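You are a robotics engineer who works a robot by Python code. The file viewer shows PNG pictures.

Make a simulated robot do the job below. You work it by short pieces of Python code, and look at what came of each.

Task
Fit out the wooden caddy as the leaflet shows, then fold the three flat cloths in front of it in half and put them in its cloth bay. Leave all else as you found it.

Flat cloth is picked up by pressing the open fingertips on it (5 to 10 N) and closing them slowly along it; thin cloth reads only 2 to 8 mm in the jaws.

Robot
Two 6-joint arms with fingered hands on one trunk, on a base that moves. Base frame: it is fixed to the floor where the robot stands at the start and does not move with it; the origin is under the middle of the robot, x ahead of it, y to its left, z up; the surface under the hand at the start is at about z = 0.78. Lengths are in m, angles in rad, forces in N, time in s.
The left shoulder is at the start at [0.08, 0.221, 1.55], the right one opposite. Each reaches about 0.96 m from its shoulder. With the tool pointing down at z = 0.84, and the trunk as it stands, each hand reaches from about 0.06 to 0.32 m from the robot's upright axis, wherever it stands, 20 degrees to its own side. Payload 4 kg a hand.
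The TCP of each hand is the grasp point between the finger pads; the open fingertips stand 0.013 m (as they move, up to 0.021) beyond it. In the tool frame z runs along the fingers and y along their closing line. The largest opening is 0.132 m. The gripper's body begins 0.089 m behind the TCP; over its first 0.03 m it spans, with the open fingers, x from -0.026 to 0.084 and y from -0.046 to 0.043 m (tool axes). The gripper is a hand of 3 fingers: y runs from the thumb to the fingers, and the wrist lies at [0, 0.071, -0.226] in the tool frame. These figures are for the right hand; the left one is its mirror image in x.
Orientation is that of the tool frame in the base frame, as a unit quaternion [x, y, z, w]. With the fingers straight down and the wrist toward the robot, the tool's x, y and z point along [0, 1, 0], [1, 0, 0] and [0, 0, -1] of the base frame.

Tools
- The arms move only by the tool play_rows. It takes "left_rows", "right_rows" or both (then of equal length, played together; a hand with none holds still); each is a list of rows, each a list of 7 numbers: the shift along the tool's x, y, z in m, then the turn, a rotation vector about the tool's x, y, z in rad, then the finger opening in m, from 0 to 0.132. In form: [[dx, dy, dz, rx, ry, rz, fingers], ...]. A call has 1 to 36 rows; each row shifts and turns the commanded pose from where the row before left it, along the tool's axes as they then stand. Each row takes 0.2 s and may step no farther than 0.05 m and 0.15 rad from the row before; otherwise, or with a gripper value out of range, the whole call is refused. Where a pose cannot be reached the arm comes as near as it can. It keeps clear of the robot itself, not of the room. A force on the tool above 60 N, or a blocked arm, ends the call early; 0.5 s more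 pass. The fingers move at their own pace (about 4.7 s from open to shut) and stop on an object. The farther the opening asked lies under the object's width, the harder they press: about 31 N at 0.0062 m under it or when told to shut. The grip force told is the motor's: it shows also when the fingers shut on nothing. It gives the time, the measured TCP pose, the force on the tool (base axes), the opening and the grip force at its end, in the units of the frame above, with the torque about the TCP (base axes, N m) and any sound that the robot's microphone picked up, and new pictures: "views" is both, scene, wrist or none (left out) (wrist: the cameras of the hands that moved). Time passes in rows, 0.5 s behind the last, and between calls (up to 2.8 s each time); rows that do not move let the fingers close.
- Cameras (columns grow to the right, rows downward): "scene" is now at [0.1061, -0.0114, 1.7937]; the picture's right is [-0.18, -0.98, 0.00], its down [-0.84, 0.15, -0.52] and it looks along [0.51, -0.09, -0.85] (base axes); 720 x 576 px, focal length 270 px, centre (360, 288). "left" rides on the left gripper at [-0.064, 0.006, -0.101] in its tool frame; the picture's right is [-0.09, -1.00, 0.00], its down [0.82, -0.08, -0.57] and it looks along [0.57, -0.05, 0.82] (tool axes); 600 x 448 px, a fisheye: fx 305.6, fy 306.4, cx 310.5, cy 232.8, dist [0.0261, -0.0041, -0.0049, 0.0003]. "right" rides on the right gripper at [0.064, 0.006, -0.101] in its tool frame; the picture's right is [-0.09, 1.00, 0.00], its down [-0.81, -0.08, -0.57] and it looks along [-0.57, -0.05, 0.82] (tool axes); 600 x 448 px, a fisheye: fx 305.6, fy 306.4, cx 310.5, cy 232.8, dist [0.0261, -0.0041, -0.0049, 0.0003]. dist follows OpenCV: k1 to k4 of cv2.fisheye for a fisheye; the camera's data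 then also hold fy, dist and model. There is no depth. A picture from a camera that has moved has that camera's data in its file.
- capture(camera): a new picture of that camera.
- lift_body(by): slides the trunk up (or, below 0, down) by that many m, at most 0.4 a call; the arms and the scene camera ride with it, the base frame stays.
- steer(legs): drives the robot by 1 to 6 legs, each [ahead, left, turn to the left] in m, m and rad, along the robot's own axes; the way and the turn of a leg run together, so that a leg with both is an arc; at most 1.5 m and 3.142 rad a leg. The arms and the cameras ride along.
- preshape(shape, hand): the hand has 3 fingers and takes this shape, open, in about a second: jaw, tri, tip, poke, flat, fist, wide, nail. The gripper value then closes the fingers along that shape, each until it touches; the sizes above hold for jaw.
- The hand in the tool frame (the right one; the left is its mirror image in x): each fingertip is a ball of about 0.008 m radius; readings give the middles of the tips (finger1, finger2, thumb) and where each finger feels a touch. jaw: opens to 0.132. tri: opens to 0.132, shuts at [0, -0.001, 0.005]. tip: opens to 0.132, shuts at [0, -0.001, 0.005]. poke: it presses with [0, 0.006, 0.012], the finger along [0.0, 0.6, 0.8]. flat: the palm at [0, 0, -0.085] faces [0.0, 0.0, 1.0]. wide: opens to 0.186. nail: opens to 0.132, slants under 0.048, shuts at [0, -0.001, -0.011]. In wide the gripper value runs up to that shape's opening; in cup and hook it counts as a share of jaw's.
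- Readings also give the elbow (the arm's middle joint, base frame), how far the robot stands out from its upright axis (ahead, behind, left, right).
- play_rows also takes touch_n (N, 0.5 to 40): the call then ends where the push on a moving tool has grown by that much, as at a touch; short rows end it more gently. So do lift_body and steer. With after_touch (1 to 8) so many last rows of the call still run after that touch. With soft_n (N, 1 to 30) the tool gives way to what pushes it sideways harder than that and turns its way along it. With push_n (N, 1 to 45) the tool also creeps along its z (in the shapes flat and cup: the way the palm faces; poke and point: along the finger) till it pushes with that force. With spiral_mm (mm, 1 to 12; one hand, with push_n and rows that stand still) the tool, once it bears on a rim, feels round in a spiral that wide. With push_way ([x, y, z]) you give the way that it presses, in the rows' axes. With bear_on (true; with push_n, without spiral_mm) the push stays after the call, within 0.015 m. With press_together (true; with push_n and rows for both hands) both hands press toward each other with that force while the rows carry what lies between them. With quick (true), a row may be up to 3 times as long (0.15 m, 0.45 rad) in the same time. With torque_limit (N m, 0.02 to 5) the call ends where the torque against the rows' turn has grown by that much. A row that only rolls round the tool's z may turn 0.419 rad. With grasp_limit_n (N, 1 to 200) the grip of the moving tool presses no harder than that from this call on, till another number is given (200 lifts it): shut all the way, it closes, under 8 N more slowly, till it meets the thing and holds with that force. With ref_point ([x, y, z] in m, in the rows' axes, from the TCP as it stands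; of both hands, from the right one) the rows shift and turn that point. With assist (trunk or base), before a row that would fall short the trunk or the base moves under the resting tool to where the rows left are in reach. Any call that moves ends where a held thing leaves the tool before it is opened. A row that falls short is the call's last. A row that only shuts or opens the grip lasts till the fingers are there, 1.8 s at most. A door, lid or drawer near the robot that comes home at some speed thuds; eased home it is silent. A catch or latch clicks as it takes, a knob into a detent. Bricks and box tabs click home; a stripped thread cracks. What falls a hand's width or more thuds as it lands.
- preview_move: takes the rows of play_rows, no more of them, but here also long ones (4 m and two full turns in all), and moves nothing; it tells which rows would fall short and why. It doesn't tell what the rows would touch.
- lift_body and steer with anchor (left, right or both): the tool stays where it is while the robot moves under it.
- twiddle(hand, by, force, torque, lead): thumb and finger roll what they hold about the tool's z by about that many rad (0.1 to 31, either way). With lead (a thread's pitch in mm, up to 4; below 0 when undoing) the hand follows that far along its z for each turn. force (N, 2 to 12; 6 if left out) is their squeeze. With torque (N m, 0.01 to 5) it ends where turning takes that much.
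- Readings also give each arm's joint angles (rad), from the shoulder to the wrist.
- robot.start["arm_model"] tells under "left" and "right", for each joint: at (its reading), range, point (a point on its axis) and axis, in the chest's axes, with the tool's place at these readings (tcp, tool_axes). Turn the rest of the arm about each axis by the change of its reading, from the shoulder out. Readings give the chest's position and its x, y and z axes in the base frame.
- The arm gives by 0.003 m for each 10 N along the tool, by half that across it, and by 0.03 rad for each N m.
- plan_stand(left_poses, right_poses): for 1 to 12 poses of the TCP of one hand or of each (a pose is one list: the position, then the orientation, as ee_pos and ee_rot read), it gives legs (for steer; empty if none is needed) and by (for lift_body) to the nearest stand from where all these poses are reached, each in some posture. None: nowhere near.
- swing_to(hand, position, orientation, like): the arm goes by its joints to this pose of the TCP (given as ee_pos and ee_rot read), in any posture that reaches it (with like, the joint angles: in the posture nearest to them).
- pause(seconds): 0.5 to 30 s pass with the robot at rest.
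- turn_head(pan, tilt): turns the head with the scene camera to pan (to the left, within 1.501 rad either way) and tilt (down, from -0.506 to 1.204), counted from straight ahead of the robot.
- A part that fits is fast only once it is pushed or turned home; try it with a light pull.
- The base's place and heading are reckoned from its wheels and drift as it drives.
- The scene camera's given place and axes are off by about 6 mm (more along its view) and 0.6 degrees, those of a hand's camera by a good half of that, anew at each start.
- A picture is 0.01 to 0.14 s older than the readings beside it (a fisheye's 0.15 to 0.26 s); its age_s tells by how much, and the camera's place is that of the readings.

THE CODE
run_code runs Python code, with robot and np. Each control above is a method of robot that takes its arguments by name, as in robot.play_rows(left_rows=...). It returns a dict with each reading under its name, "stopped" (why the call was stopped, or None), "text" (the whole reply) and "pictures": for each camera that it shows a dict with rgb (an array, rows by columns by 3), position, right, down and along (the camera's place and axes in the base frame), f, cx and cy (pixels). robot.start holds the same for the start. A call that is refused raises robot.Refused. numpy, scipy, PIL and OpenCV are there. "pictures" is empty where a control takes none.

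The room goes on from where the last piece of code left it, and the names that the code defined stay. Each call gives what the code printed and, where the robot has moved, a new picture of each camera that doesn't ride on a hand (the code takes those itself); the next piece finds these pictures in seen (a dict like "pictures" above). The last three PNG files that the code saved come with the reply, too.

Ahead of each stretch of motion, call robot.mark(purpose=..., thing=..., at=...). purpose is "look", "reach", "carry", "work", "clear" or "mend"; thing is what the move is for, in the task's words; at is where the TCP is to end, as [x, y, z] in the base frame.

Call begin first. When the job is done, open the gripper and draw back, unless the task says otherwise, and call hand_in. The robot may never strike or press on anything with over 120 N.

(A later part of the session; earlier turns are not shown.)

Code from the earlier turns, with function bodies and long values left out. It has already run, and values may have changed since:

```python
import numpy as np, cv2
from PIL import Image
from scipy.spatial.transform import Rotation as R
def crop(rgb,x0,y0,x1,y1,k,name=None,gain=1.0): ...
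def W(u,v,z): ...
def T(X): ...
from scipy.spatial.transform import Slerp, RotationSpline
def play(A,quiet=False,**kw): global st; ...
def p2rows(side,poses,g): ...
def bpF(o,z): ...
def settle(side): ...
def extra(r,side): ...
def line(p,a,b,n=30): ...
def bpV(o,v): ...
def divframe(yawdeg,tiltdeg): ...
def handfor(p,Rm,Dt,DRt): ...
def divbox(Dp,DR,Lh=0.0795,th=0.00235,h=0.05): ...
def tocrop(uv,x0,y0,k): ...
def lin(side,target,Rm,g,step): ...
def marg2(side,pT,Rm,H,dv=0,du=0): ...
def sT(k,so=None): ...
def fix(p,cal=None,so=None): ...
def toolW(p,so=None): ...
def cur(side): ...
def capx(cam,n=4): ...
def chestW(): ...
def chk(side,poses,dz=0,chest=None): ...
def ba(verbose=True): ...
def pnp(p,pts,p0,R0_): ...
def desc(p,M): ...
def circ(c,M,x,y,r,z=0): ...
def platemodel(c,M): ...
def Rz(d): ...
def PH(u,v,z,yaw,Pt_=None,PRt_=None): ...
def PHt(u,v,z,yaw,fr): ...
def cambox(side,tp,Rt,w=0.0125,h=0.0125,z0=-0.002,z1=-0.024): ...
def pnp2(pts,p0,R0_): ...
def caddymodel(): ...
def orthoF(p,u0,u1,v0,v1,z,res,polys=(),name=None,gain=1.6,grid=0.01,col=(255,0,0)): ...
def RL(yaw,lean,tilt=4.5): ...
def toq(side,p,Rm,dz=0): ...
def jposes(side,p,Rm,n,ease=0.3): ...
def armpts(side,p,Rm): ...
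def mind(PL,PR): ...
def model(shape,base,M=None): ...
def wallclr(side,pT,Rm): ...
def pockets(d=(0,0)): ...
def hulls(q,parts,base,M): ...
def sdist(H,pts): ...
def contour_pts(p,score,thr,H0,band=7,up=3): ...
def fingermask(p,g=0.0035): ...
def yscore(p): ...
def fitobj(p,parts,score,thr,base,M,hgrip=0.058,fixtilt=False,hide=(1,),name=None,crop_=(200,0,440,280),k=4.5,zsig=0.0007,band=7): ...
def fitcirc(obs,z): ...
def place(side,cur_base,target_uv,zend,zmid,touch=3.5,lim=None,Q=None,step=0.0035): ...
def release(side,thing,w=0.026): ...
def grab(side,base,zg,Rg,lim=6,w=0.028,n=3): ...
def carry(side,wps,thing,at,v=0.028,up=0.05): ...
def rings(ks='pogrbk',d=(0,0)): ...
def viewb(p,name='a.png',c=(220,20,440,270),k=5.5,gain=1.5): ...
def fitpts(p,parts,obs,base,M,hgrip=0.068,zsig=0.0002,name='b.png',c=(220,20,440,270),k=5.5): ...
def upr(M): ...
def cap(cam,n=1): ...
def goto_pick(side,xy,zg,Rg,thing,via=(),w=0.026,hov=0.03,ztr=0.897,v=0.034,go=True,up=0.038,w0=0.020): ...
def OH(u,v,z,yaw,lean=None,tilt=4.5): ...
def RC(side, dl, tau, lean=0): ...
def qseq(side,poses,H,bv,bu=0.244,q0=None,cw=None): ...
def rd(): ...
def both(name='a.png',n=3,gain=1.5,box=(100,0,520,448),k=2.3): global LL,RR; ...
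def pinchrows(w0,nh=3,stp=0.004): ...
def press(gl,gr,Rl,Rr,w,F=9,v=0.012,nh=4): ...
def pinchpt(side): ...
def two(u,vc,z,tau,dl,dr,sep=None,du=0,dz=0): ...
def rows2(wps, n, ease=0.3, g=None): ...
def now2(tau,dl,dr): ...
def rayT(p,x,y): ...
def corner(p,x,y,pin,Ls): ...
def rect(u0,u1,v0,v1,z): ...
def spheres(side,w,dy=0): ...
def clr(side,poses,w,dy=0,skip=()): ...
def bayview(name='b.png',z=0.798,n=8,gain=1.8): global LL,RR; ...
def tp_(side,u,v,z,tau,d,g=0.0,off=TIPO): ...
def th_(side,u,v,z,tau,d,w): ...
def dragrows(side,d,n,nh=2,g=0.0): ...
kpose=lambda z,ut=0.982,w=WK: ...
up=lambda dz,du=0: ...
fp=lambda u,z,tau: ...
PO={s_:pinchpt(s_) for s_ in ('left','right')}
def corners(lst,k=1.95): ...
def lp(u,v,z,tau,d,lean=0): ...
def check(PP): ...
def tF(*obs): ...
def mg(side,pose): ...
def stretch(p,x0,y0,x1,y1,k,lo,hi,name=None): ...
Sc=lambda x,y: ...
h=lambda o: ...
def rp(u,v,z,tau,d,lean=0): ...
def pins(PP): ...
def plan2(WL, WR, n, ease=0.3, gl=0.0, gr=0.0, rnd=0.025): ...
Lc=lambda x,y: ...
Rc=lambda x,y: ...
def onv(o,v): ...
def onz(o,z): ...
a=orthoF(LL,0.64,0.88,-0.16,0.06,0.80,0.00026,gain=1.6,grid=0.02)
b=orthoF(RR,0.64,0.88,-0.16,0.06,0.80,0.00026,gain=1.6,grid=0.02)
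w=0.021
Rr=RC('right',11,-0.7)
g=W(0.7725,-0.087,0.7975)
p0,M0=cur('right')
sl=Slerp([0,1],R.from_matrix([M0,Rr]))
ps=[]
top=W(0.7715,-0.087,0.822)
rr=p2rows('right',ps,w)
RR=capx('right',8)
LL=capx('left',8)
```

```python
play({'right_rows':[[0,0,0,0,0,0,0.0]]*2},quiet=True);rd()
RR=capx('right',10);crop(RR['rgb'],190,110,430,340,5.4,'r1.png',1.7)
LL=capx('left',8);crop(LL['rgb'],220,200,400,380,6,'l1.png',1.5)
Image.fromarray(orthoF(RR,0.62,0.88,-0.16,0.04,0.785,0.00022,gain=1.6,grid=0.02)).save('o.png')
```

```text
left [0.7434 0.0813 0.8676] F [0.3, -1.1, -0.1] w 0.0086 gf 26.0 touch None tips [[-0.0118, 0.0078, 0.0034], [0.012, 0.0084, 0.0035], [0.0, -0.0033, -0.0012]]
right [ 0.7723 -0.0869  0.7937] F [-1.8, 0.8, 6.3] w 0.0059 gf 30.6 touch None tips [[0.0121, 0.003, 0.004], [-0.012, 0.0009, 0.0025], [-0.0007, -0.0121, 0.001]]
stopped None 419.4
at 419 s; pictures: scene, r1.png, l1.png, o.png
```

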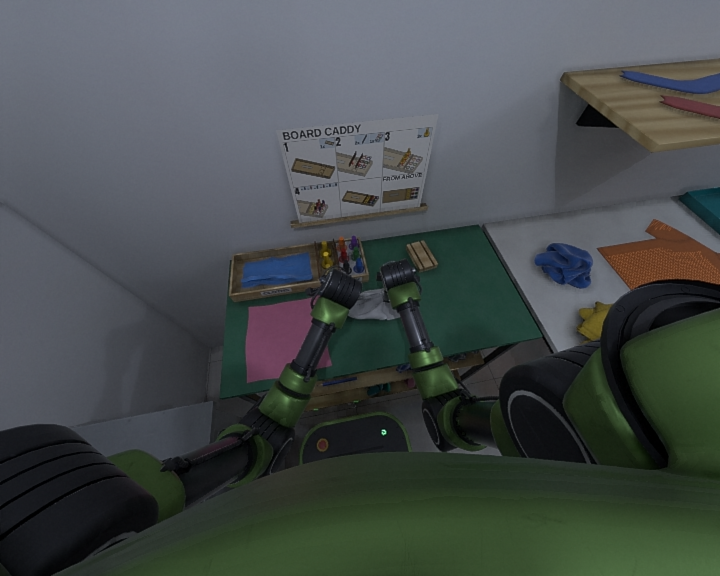

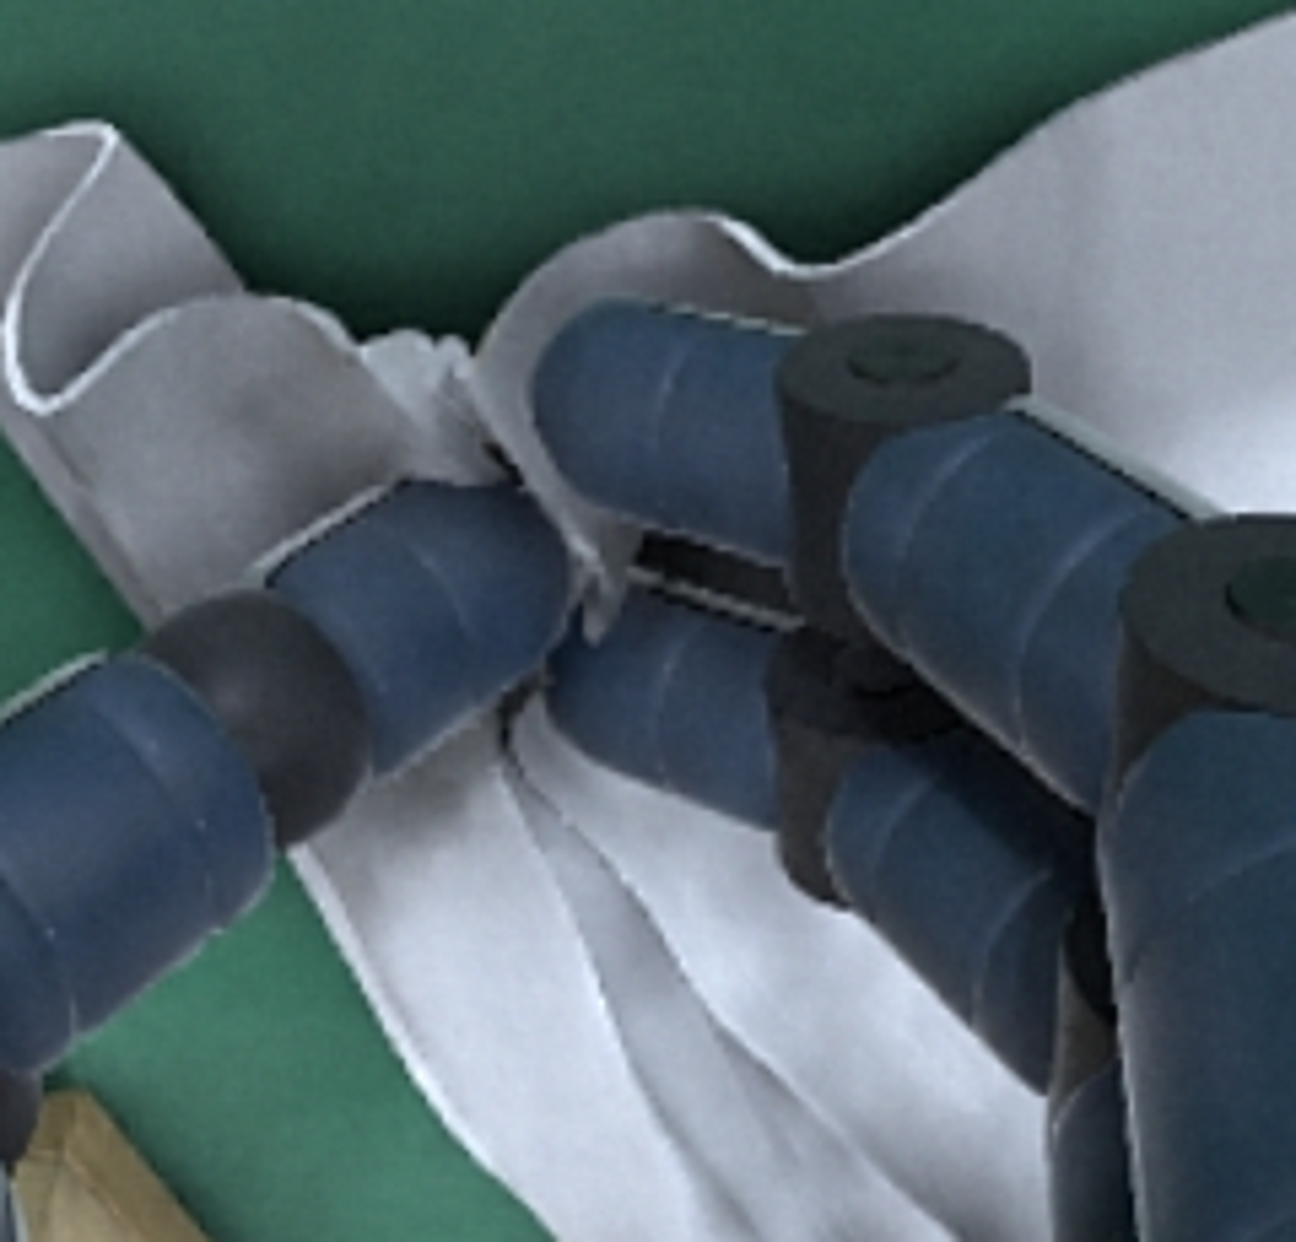

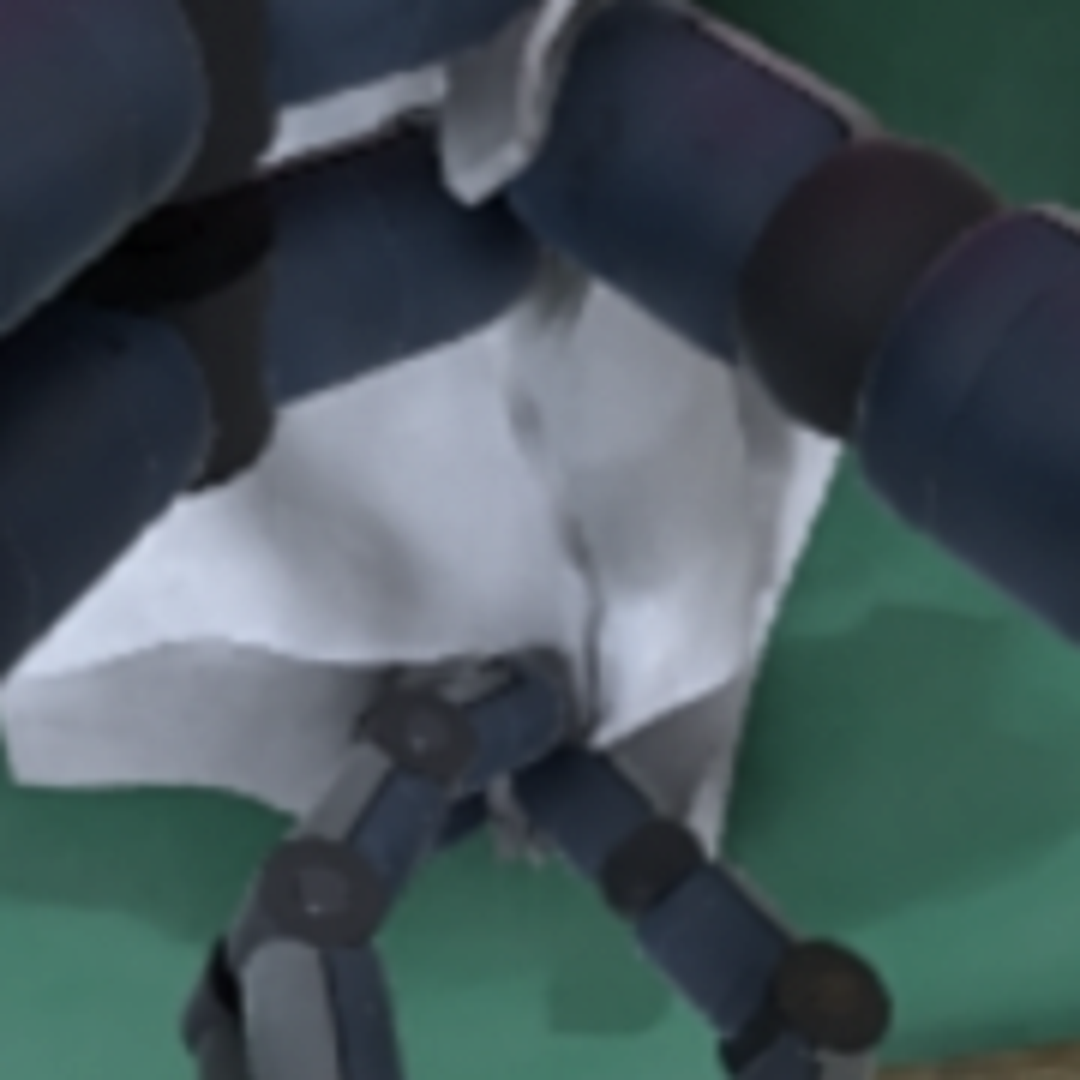

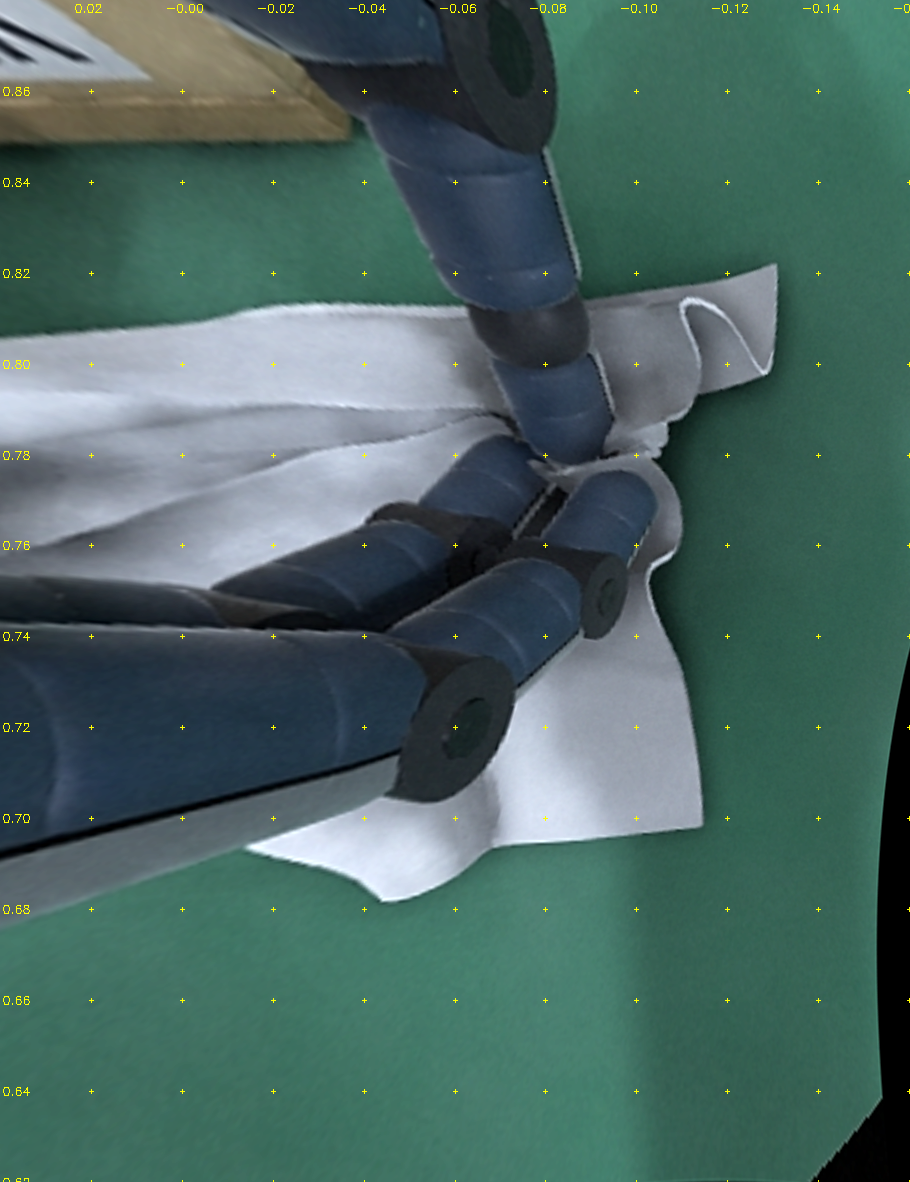

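```python
PO['right']=pinchpt('right');PO['left']=pinchpt('left');print(PO)
for s_ in ('left','right'): print(s_,'wrist v shift for lean 6:',T((RC(s_,15,15,6)-RC(s_,15,15,0))@np.array([0,0.071,-0.226])).round(3))
def pair(u,vc,z,tau,dl,dr,sep,ll=0,lr=0,du=0,dz=0):
    return lp(u+du/2,vc+sep/2,z+dz/2,tau,dl,ll),rp(u-du/2,vc-sep/2,z-dz/2,tau,dr,lr)
for ll,lr in ((0,0),(4,4),(-4,-4)):
    W_=[pair(0.762,0.0,0.885,6,5,11,0.175,ll/2,lr/2,-0.015,0.025),pair(0.762,0.06,0.945,13,10,11,0.176,ll,lr),pair(0.775,0.235,0.958,16,19,8,0.176,ll,lr),pair(0.85,0.287,0.958,16,21,8,0.176,ll,lr),pair(0.962,0.287,0.932,16,21,10,0.176,ll,lr)]
    A,PP=plan2([w[0] for w in W_],[w[1] for w in W_],30,rnd=0.04);print(ll,lr);check(PP)
print(pins(PP)[2].round(3))
```

```text
{'left': array([0.00005 , 0.0024  , 0.001125]), 'right': array([-0.000325, -0.005075,  0.002125])}
left wrist v shift for lean 6: [-0.006  0.023 -0.003]
right wrist v shift for lean 6: [-0.006 -0.023 -0.003]
0 0
left [0.54 0.53 0.52 0.51 0.5  0.49 0.48 0.47 0.46 0.44 0.43 0.41 0.38 0.35 0.33 0.3  0.27 0.24 0.21 0.19 0.18 0.18 0.18 0.19 0.2  0.21 0.21 0.22 0.22 0.23] dq 0.08 [ 0.04  0.43  0.    1.56 -0.22 -1.05 -2.78]
right [0.19 0.19 0.19 0.18 0.18 0.18 0.19 0.22 0.25 0.28 0.32 0.36 0.39 0.43 0.47 0.5  0.53 0.55 0.57 0.58 0.6  0.61 0.63 0.64 0.66 0.67 0.69 0.7  0.71 0.72] dq 0.09 [-0.57  0.67  0.    1.16 -0.66 -1.09 -2.29]
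arms [0.15 0.15 0.15 0.15 0.15 0.16 0.16 0.15 0.15 0.15 0.15 0.15 0.15 0.15 0.15 0.15 0.15 0.14 0.14 0.14 0.14 0.14 0.14 0.14 0.14 0.14 0.14 0.14 0.14 0.14]
4 4
left [0.54 0.53 0.53 0.52 0.51 0.49 0.48 0.47 0.46 0.45 0.44 0.4  0.38 0.36 0.33 0.3  0.26 0.23 0.21 0.19 0.18 0.17 0.17 0.18 0.19 0.2  0.2  0.21 0.21 0.21] dq 0.08 [ 0.07  0.42  0.    1.57 -0.14 -1.03 -2.79]
right [0.19 0.19 0.19 0.18 0.18 0.18 0.19 0.21 0.25 0.28 0.32 0.35 0.38 0.41 0.44 0.48 0.52 0.57 0.58 0.6  0.61 0.62 0.64 0.65 0.66 0.67 0.68 0.69 0.7  0.71] dq 0.08 [-0.55  0.63  0.    1.22 -0.6  -1.05 -2.29]
arms [0.16 0.16 0.16 0.16 0.16 0.17 0.17 0.18 0.18 0.18 0.18 0.18 0.18 0.18 0.18 0.18 0.18 0.17 0.17 0.17 0.17 0.17 0.17 0.17 0.17 0.17 0.17 0.17 0.17 0.17]
-4 -4
left [0.54 0.53 0.52 0.51 0.5  0.48 0.47 0.46 0.45 0.43 0.41 0.39 0.37 0.35 0.32 0.29 0.26 0.24 0.21 0.2  0.18 0.18 0.18 0.19 0.21 0.21 0.22 0.23 0.24 0.24] dq 0.08 [ 0.02  0.45  0.    1.54 -0.3  -1.07 -2.76]
right [0.19 0.19 0.19 0.19 0.19 0.19 0.2  0.22 0.25 0.28 0.31 0.35 0.38 0.42 0.45 0.48 0.51 0.54 0.55 0.57 0.59 0.61 0.62 0.64 0.66 0.67 0.69 0.7  0.72 0.72] dq 0.09 [-0.59  0.7   0.    1.1  -0.72 -1.12 -2.28]
arms [0.15 0.15 0.15 0.15 0.15 0.14 0.14 0.13 0.13 0.12 0.12 0.12 0.12 0.12 0.12 0.12 0.11 0.11 0.11 0.11 0.11 0.11 0.11 0.11 0.11 0.11 0.11 0.11 0.11 0.11]
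[0.187 0.185 0.183 0.181 0.179 0.178 0.177 0.176 0.176 0.176 0.176 0.176 0.176 0.176 0.176 0.176 0.176 0.176 0.176 0.176 0.176 0.176 0.176 0.176 0.176 0.176 0.176 0.176
 0.176 0.176]
at 419 s; pictures: none, as the robot has not moved
```

```python
ll=lr=3
W_=[pair(0.762,0.0,0.885,6,5,11,0.175,ll/2,lr/2,-0.015,0.025),pair(0.762,0.06,0.945,13,10,11,0.176,ll,lr),pair(0.775,0.235,0.958,16,19,8,0.176,ll,lr),pair(0.85,0.287,0.958,16,21,8,0.176,ll,lr),pair(0.955,0.287,0.935,16,21,10,0.176,ll,lr)]
A,PP=plan2([w[0] for w in W_],[w[1] for w in W_],30,rnd=0.04)
tx=robot.preview_move(**A)['text'];print(tx[:60]);print(clr('right',PP['right'][8:],0.0),clr('left',PP['left'],0.0))
if tx.startswith('every'):
    robot.mark(purpose='carry',thing='white cloth',at=[float(x) for x in PP['right'][-1][0]])
    play(A,quiet=True);rd()
    both('a.png',4,1.5,(60,0,560,448),1.95)
    S=capx('scene',4);crop(S['rgb'],210,200,400,340,6,'s1.png',1.5)
```

```text
every row is in reach
left fingertips at the last pose, as n
[('leaf', (0.0286, 21)), ('ledge', (0.0392, 21)), ('wall', (0.0486, 21))] [('wall', (0.0441, 29)), ('table', (0.0739, 0)), ('front', (0.0911, 0))]
left [0.9576 0.376  0.9358] F [0.2, -0.4, -1.6] w 0.0086 gf 25.8 touch None tips [[-0.0118, 0.0078, 0.0034], [0.012, 0.0084, 0.0035], [0.0, -0.0033, -0.0012]]
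right [0.9489 0.2011 0.9331] F [-0.3, -0.5, 1.1] w 0.0057 gf 31.1 touch None tips [[0.0116, 0.002, 0.0024], [-0.0114, 0.0004, 0.003], [-0.0007, -0.0121, 0.001]]
stopped None 426.6
at 427 s; pictures: scene, a.png, s1.png
```

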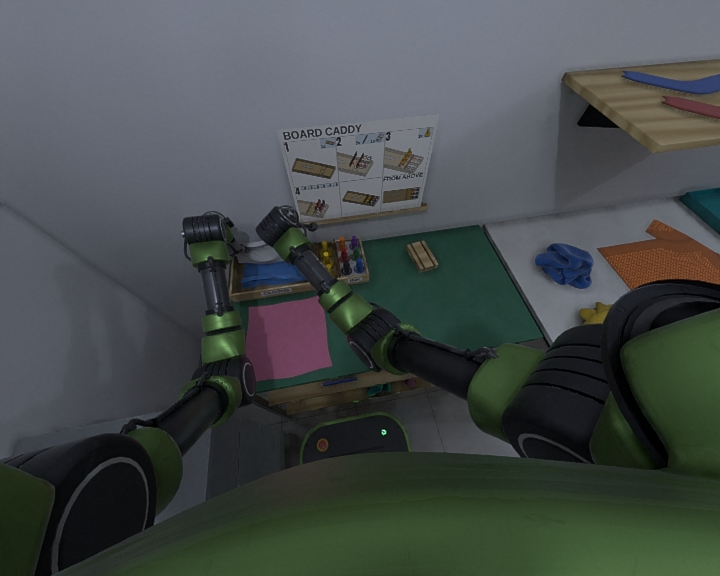

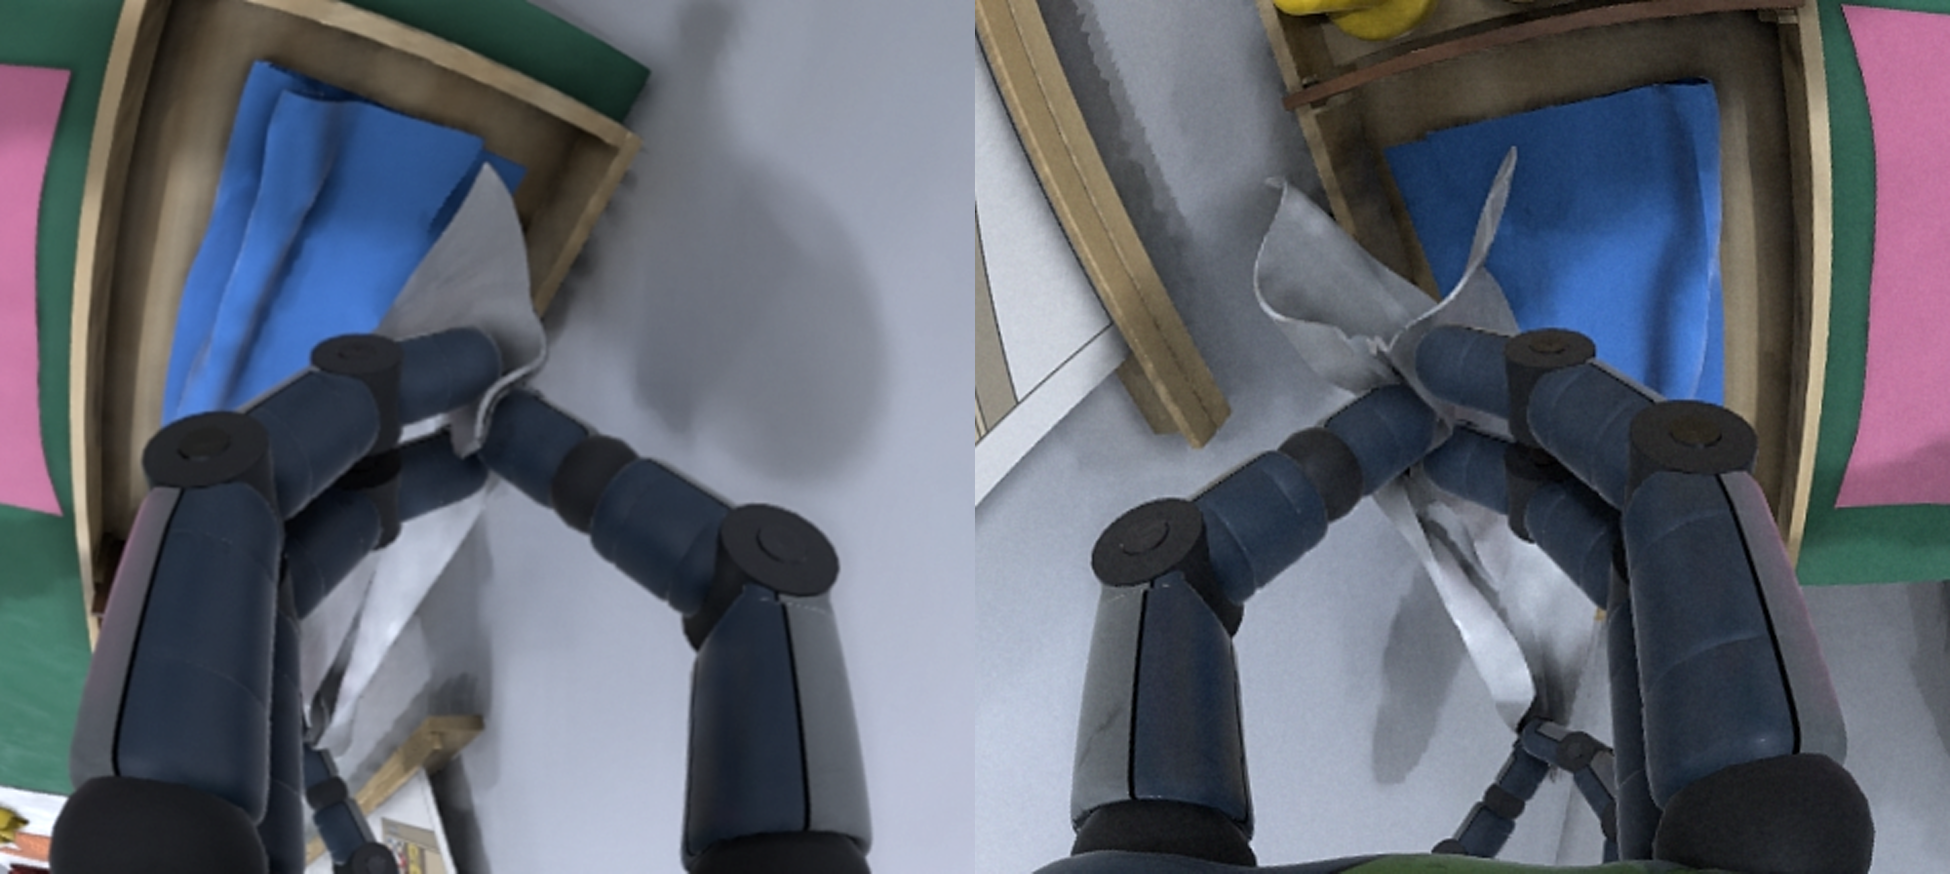

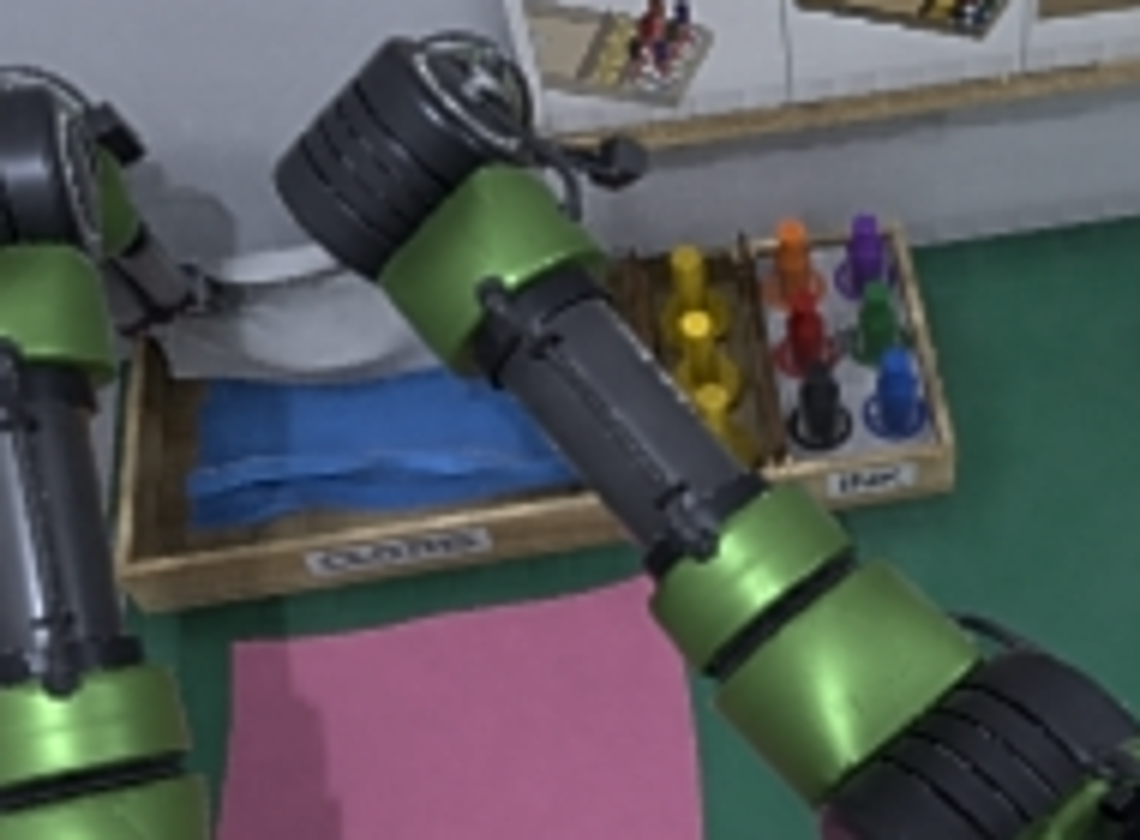

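```python
corners([('NL',487,162,0.092),('B',1514,147,0.084),('A',1267,181,0.07),('A bulge',1255,280,0.045)])
crop(RR['rgb'],180,60,370,300,5,'r1.png',1.7)
```

```text
{'left': array([0.956, 0.375, 0.934]), 'right': array([0.954, 0.201, 0.933])}
NL [[0.008, 0.032, -0.086], [0.011, 0.03, -0.095]]
B [[-0.011, -0.037, -0.075], [-0.009, -0.035, -0.085]]
A [[0.037, -0.051, -0.03], [0.045, -0.05, -0.04]]
A bulge [[0.022, -0.039, 0.006], [0.04, -0.032, -0.014]]
at 427 s; pictures: r1.png
```

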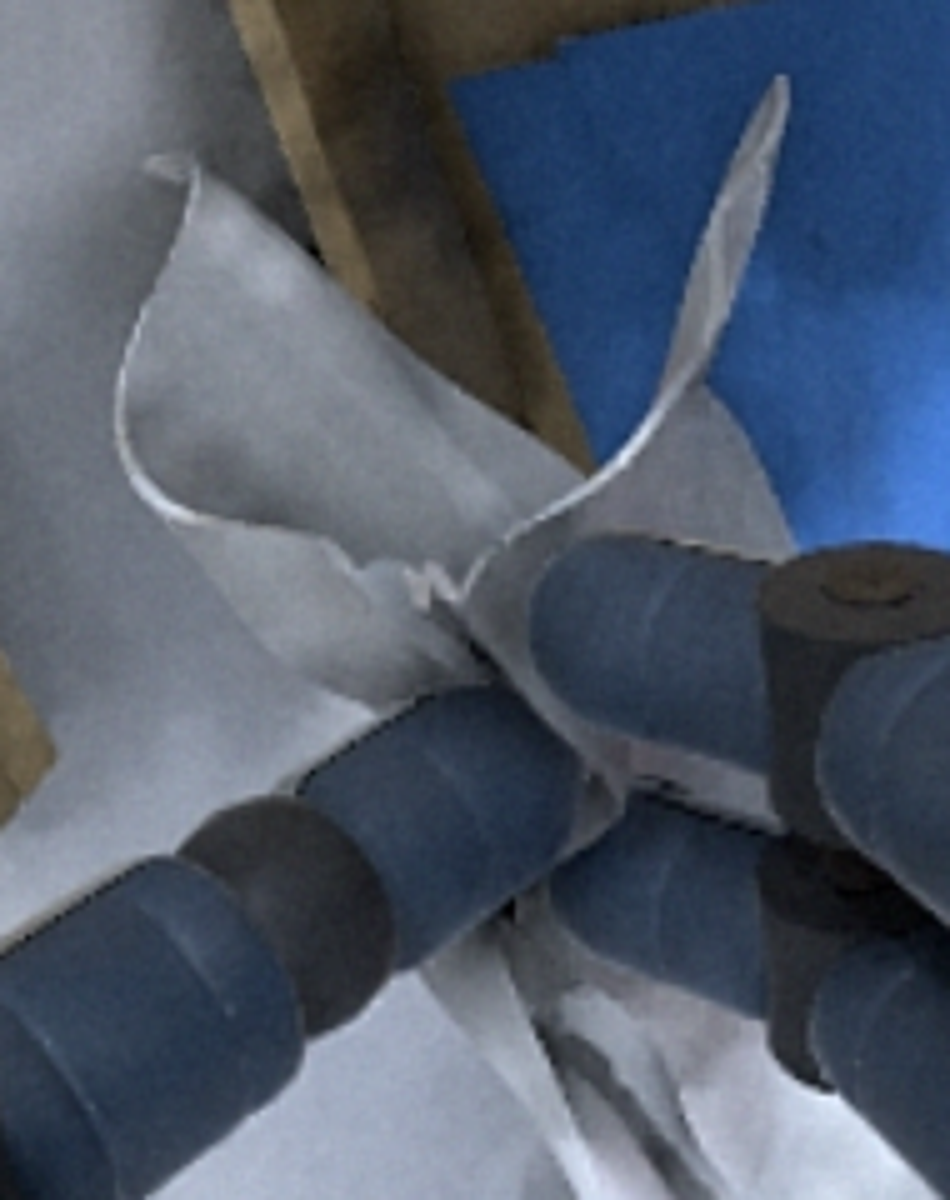

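```python
W_=[pair(0.981,0.291,0.908,26,22,12,0.178,3,3,-0.008,0.006),pair(0.983,0.291,0.885,28,23,12,0.18,3,3,-0.01,0.008),pair(0.956,0.291,0.872,28,23,12,0.182,3,3,-0.008,0.008)]
A,PP=plan2([w[0] for w in W_],[w[1] for w in W_],12,rnd=0.012);check(PP)
l,r,d=pins(PP);print(r.round(3))
tx=robot.preview_move(**A)['text'];print(tx[:60]);cr=clr('right',PP['right'],0.0);cl=clr('left',PP['left'],0.0);print(cr,cl)
if tx.startswith('every') and cr[0][1][0]>0.004 and cl[0][1][0]>0.004:
    robot.mark(purpose='carry',thing='white cloth',at=[float(x) for x in PP['right'][-1][0]])
    play(A,quiet=True);rd()
    both('a.png',4,1.6,(60,0,560,448),1.95)
    S=capx('scene',4);crop(S['rgb'],210,200,400,340,6,'s1.png',1.5)
```

```text
left [0.21 0.22 0.24 0.26 0.28 0.3  0.32 0.34 0.35 0.35 0.34 0.34] dq 0.06 [ 0.08  0.24  0.    1.59 -0.22 -0.67 -2.66]
right [0.71 0.74 0.79 0.85 0.91 0.91 0.88 0.87 0.89 0.92 0.94 0.95] dq 0.07 [-0.6   0.51  0.    1.15 -0.95 -0.84 -1.92]
arms [0.16 0.16 0.16 0.16 0.16 0.16 0.16 0.16 0.16 0.16 0.16 0.16]
[[0.956 0.201 0.931]
 [0.96  0.201 0.927]
 [0.966 0.201 0.922]
 [0.973 0.201 0.916]
 [0.98  0.202 0.909]
 [0.985 0.202 0.901]
 [0.987 0.201 0.891]
 [0.984 0.201 0.882]
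 [0.977 0.201 0.876]
 [0.969 0.2   0.872]
 [0.963 0.2   0.869]
 [0.96  0.2   0.868]]
every row is in reach
left fingertips at the last pose, as n
[('ledge', (0.0039, 7)), ('leaf', (0.009, 6)), ('wall', (0.029, 6))] [('wall', (0.0336, 5)), ('left', (0.0449, 11)), ('back', (0.0591, 8))]
at 427 s; pictures: scene
```

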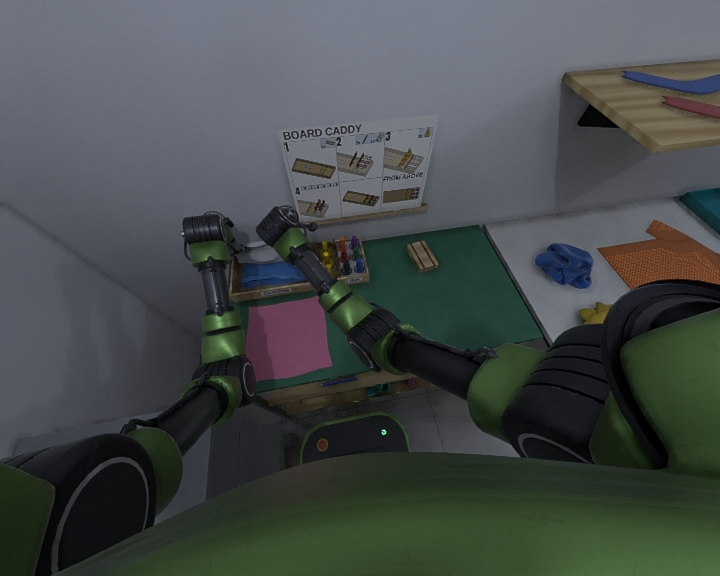

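```python
W_=[pair(0.979,0.291,0.908,29,22,12,0.178,3,3,-0.004,0.006),pair(0.981,0.291,0.885,31,23,12,0.18,3,3,-0.006,0.008),pair(0.955,0.291,0.872,30,23,12,0.182,3,3,-0.006,0.008)]
A,PP=plan2([w[0] for w in W_],[w[1] for w in W_],12,rnd=0.012)
tx=robot.preview_move(**A)['text'];print(tx[:60]);cr=clr('right',PP['right'],0.0);cl=clr('left',PP['left'],0.0);print(cr,cl)
if tx.startswith('every') and cr[0][1][0]>0.007 and cl[0][1][0]>0.007:
    robot.mark(purpose='carry',thing='white cloth',at=[float(x) for x in PP['right'][-1][0]])
    play(A,quiet=True);rd()
    both('a.png',4,1.6,(60,0,560,448),1.95)
    S=capx('scene',4);crop(S['rgb'],210,200,400,340,6,'s1.png',1.5)
```

```text
every row is in reach
left fingertips at the last pose, as n
[('ledge', (0.0099, 7)), ('leaf', (0.0164, 6)), ('wall', (0.0364, 6))] [('wall', (0.0368, 6)), ('left', (0.0448, 11)), ('back', (0.0598, 8))]
left [0.9534 0.3824 0.8779] F [0.9, -0.8, -2.5] w 0.0086 gf 25.9 touch None tips [[-0.0118, 0.0078, 0.0034], [0.012, 0.0084, 0.0035], [0.0, -0.0033, -0.0012]]
right [0.9515 0.1995 0.8678] F [-0.8, 0.0, 1.8] w 0.0057 gf 31.4 touch None tips [[0.0116, 0.002, 0.0024], [-0.0114, 0.0004, 0.003], [-0.0007, -0.0121, 0.001]]
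stopped None 429.5
at 430 s; pictures: scene, a.png, s1.png
```

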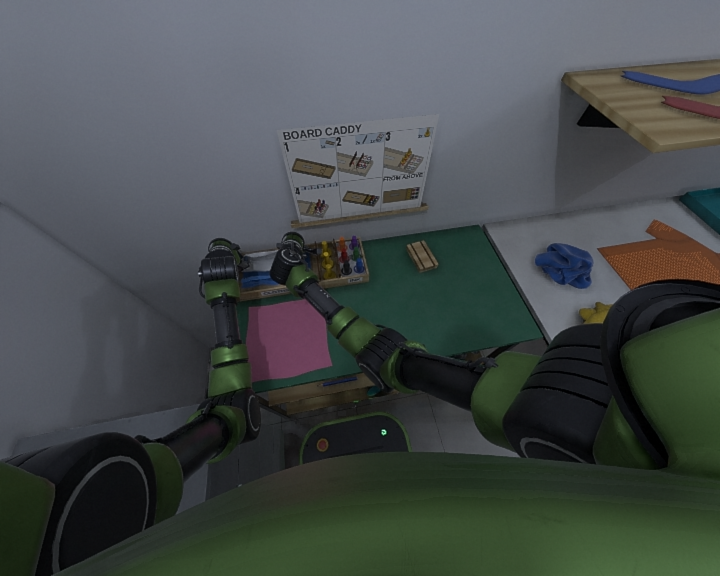

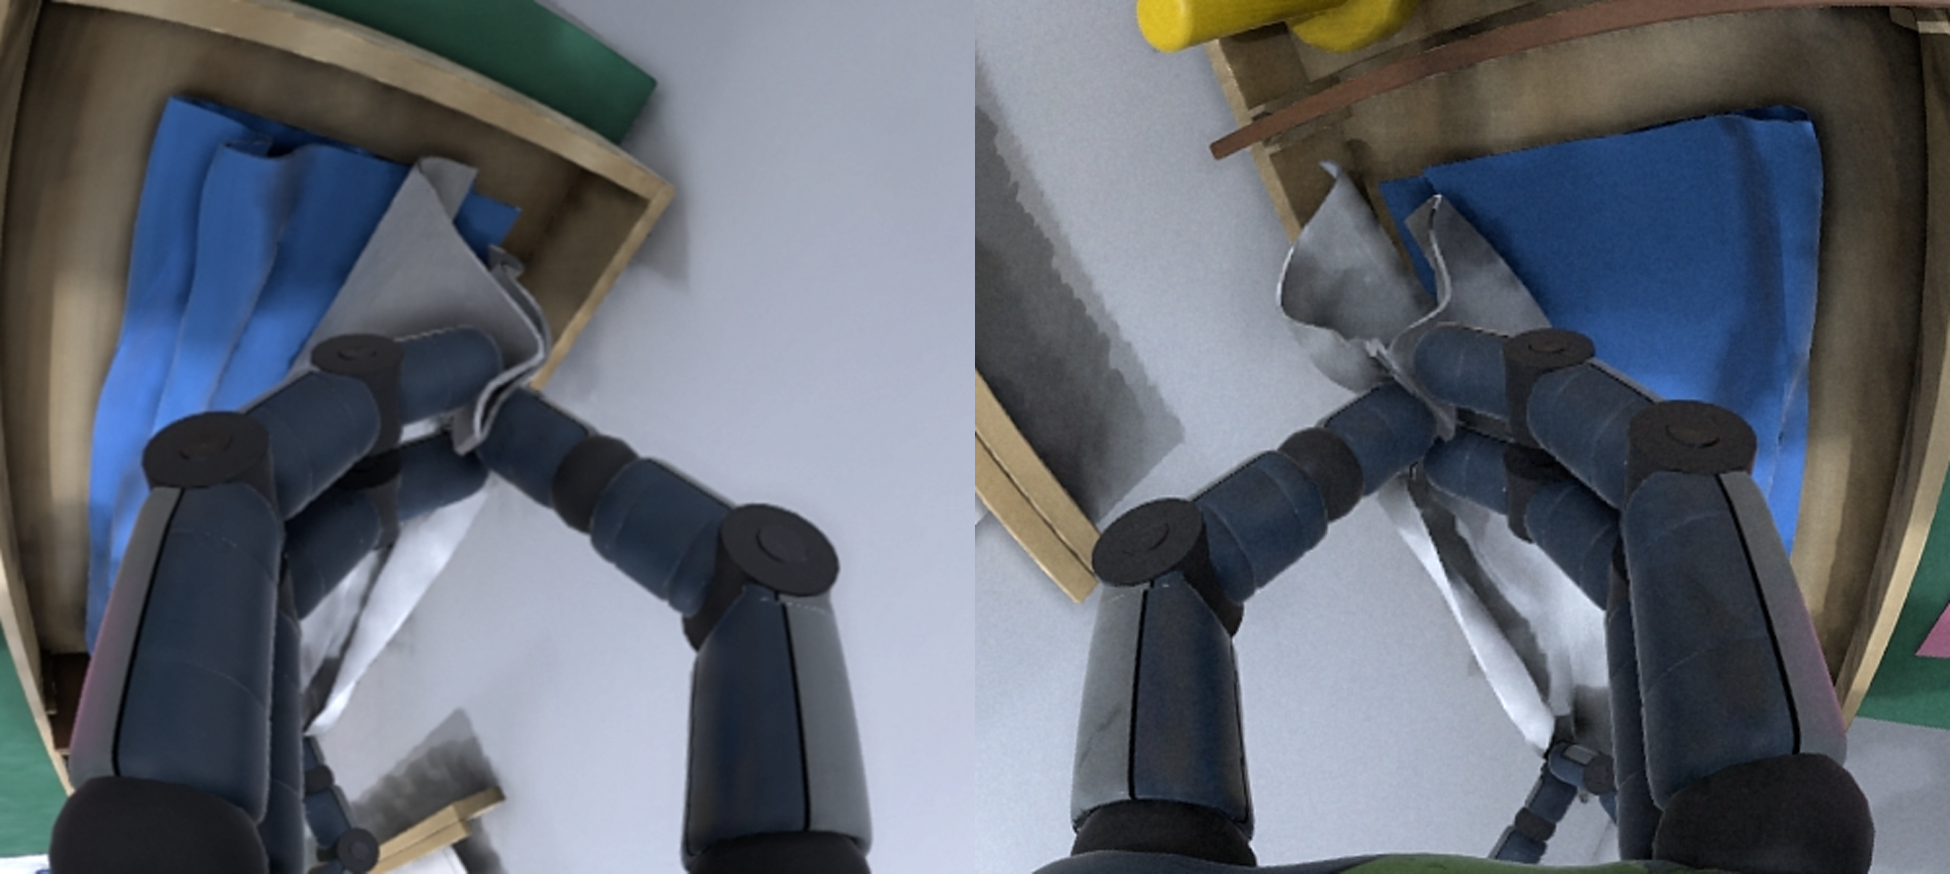

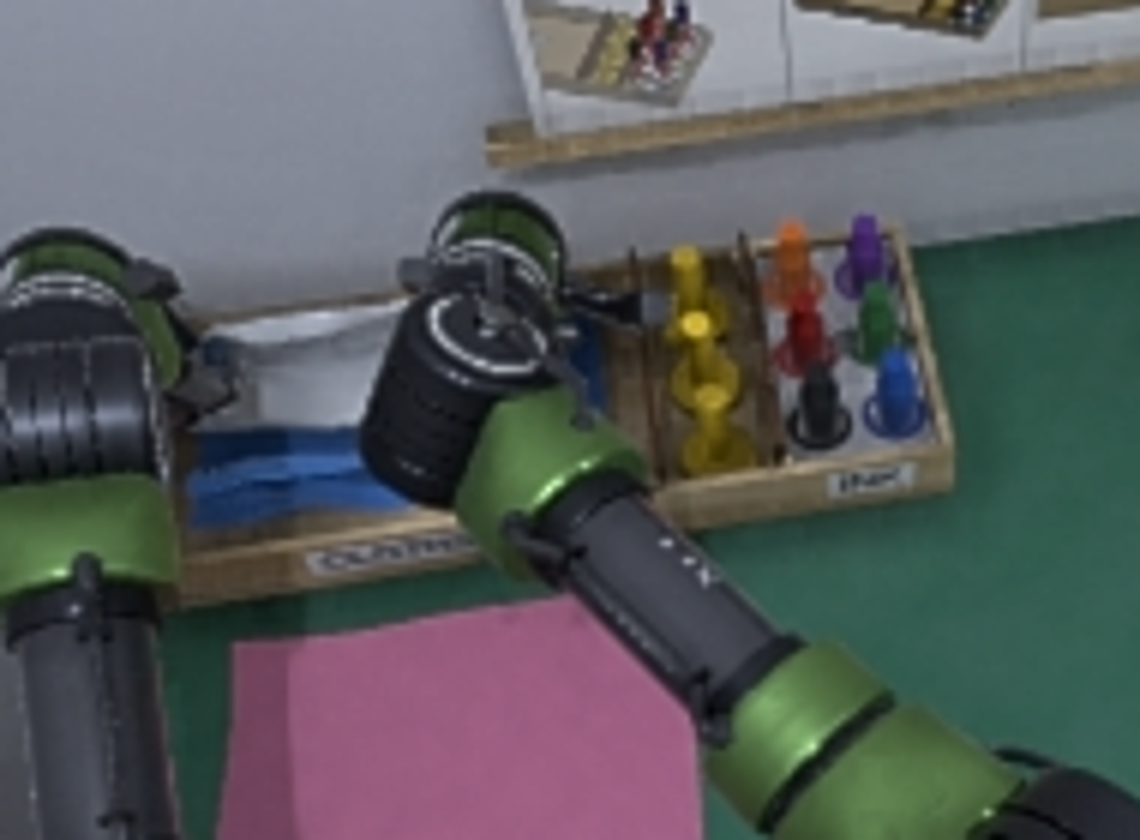

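```python
def cz(X,Y,z,k=1.95):
    p=LL if X<975 else RR
    return bpF((p,60+(X%975)/k,Y/k),z)
print('NL',cz(476,168,0.803),'NL bend',cz(420,158,0.804),'FL',cz(522,268,0.805),cz(495,245,0.805),'B',cz(1406,222,0.802),'Bbend',cz(1438,197,0.803))
corners([('A',1320,162,0.072)])
a=crop(LL['rgb'],230,50,380,230,6,None,1.8);b=crop(RR['rgb'],190,50,340,230,6,None,1.9);Image.fromarray(np.hstack([a,b])).save('a.png')
```

```text
NL [0.9705 0.4117 0.803 ] NL bend [0.9527 0.4092 0.804 ] FL [1.0031 0.387  0.805 ] [0.9887 0.3918 0.805 ] B [1.     0.1777 0.802 ] Bbend [0.9847 0.1713 0.803 ]
{'left': array([0.952, 0.381, 0.876]), 'right': array([0.957, 0.199, 0.869])}
A [[0.036, -0.051, -0.036], [0.045, -0.05, -0.044]]
at 430 s; pictures: a.png
```

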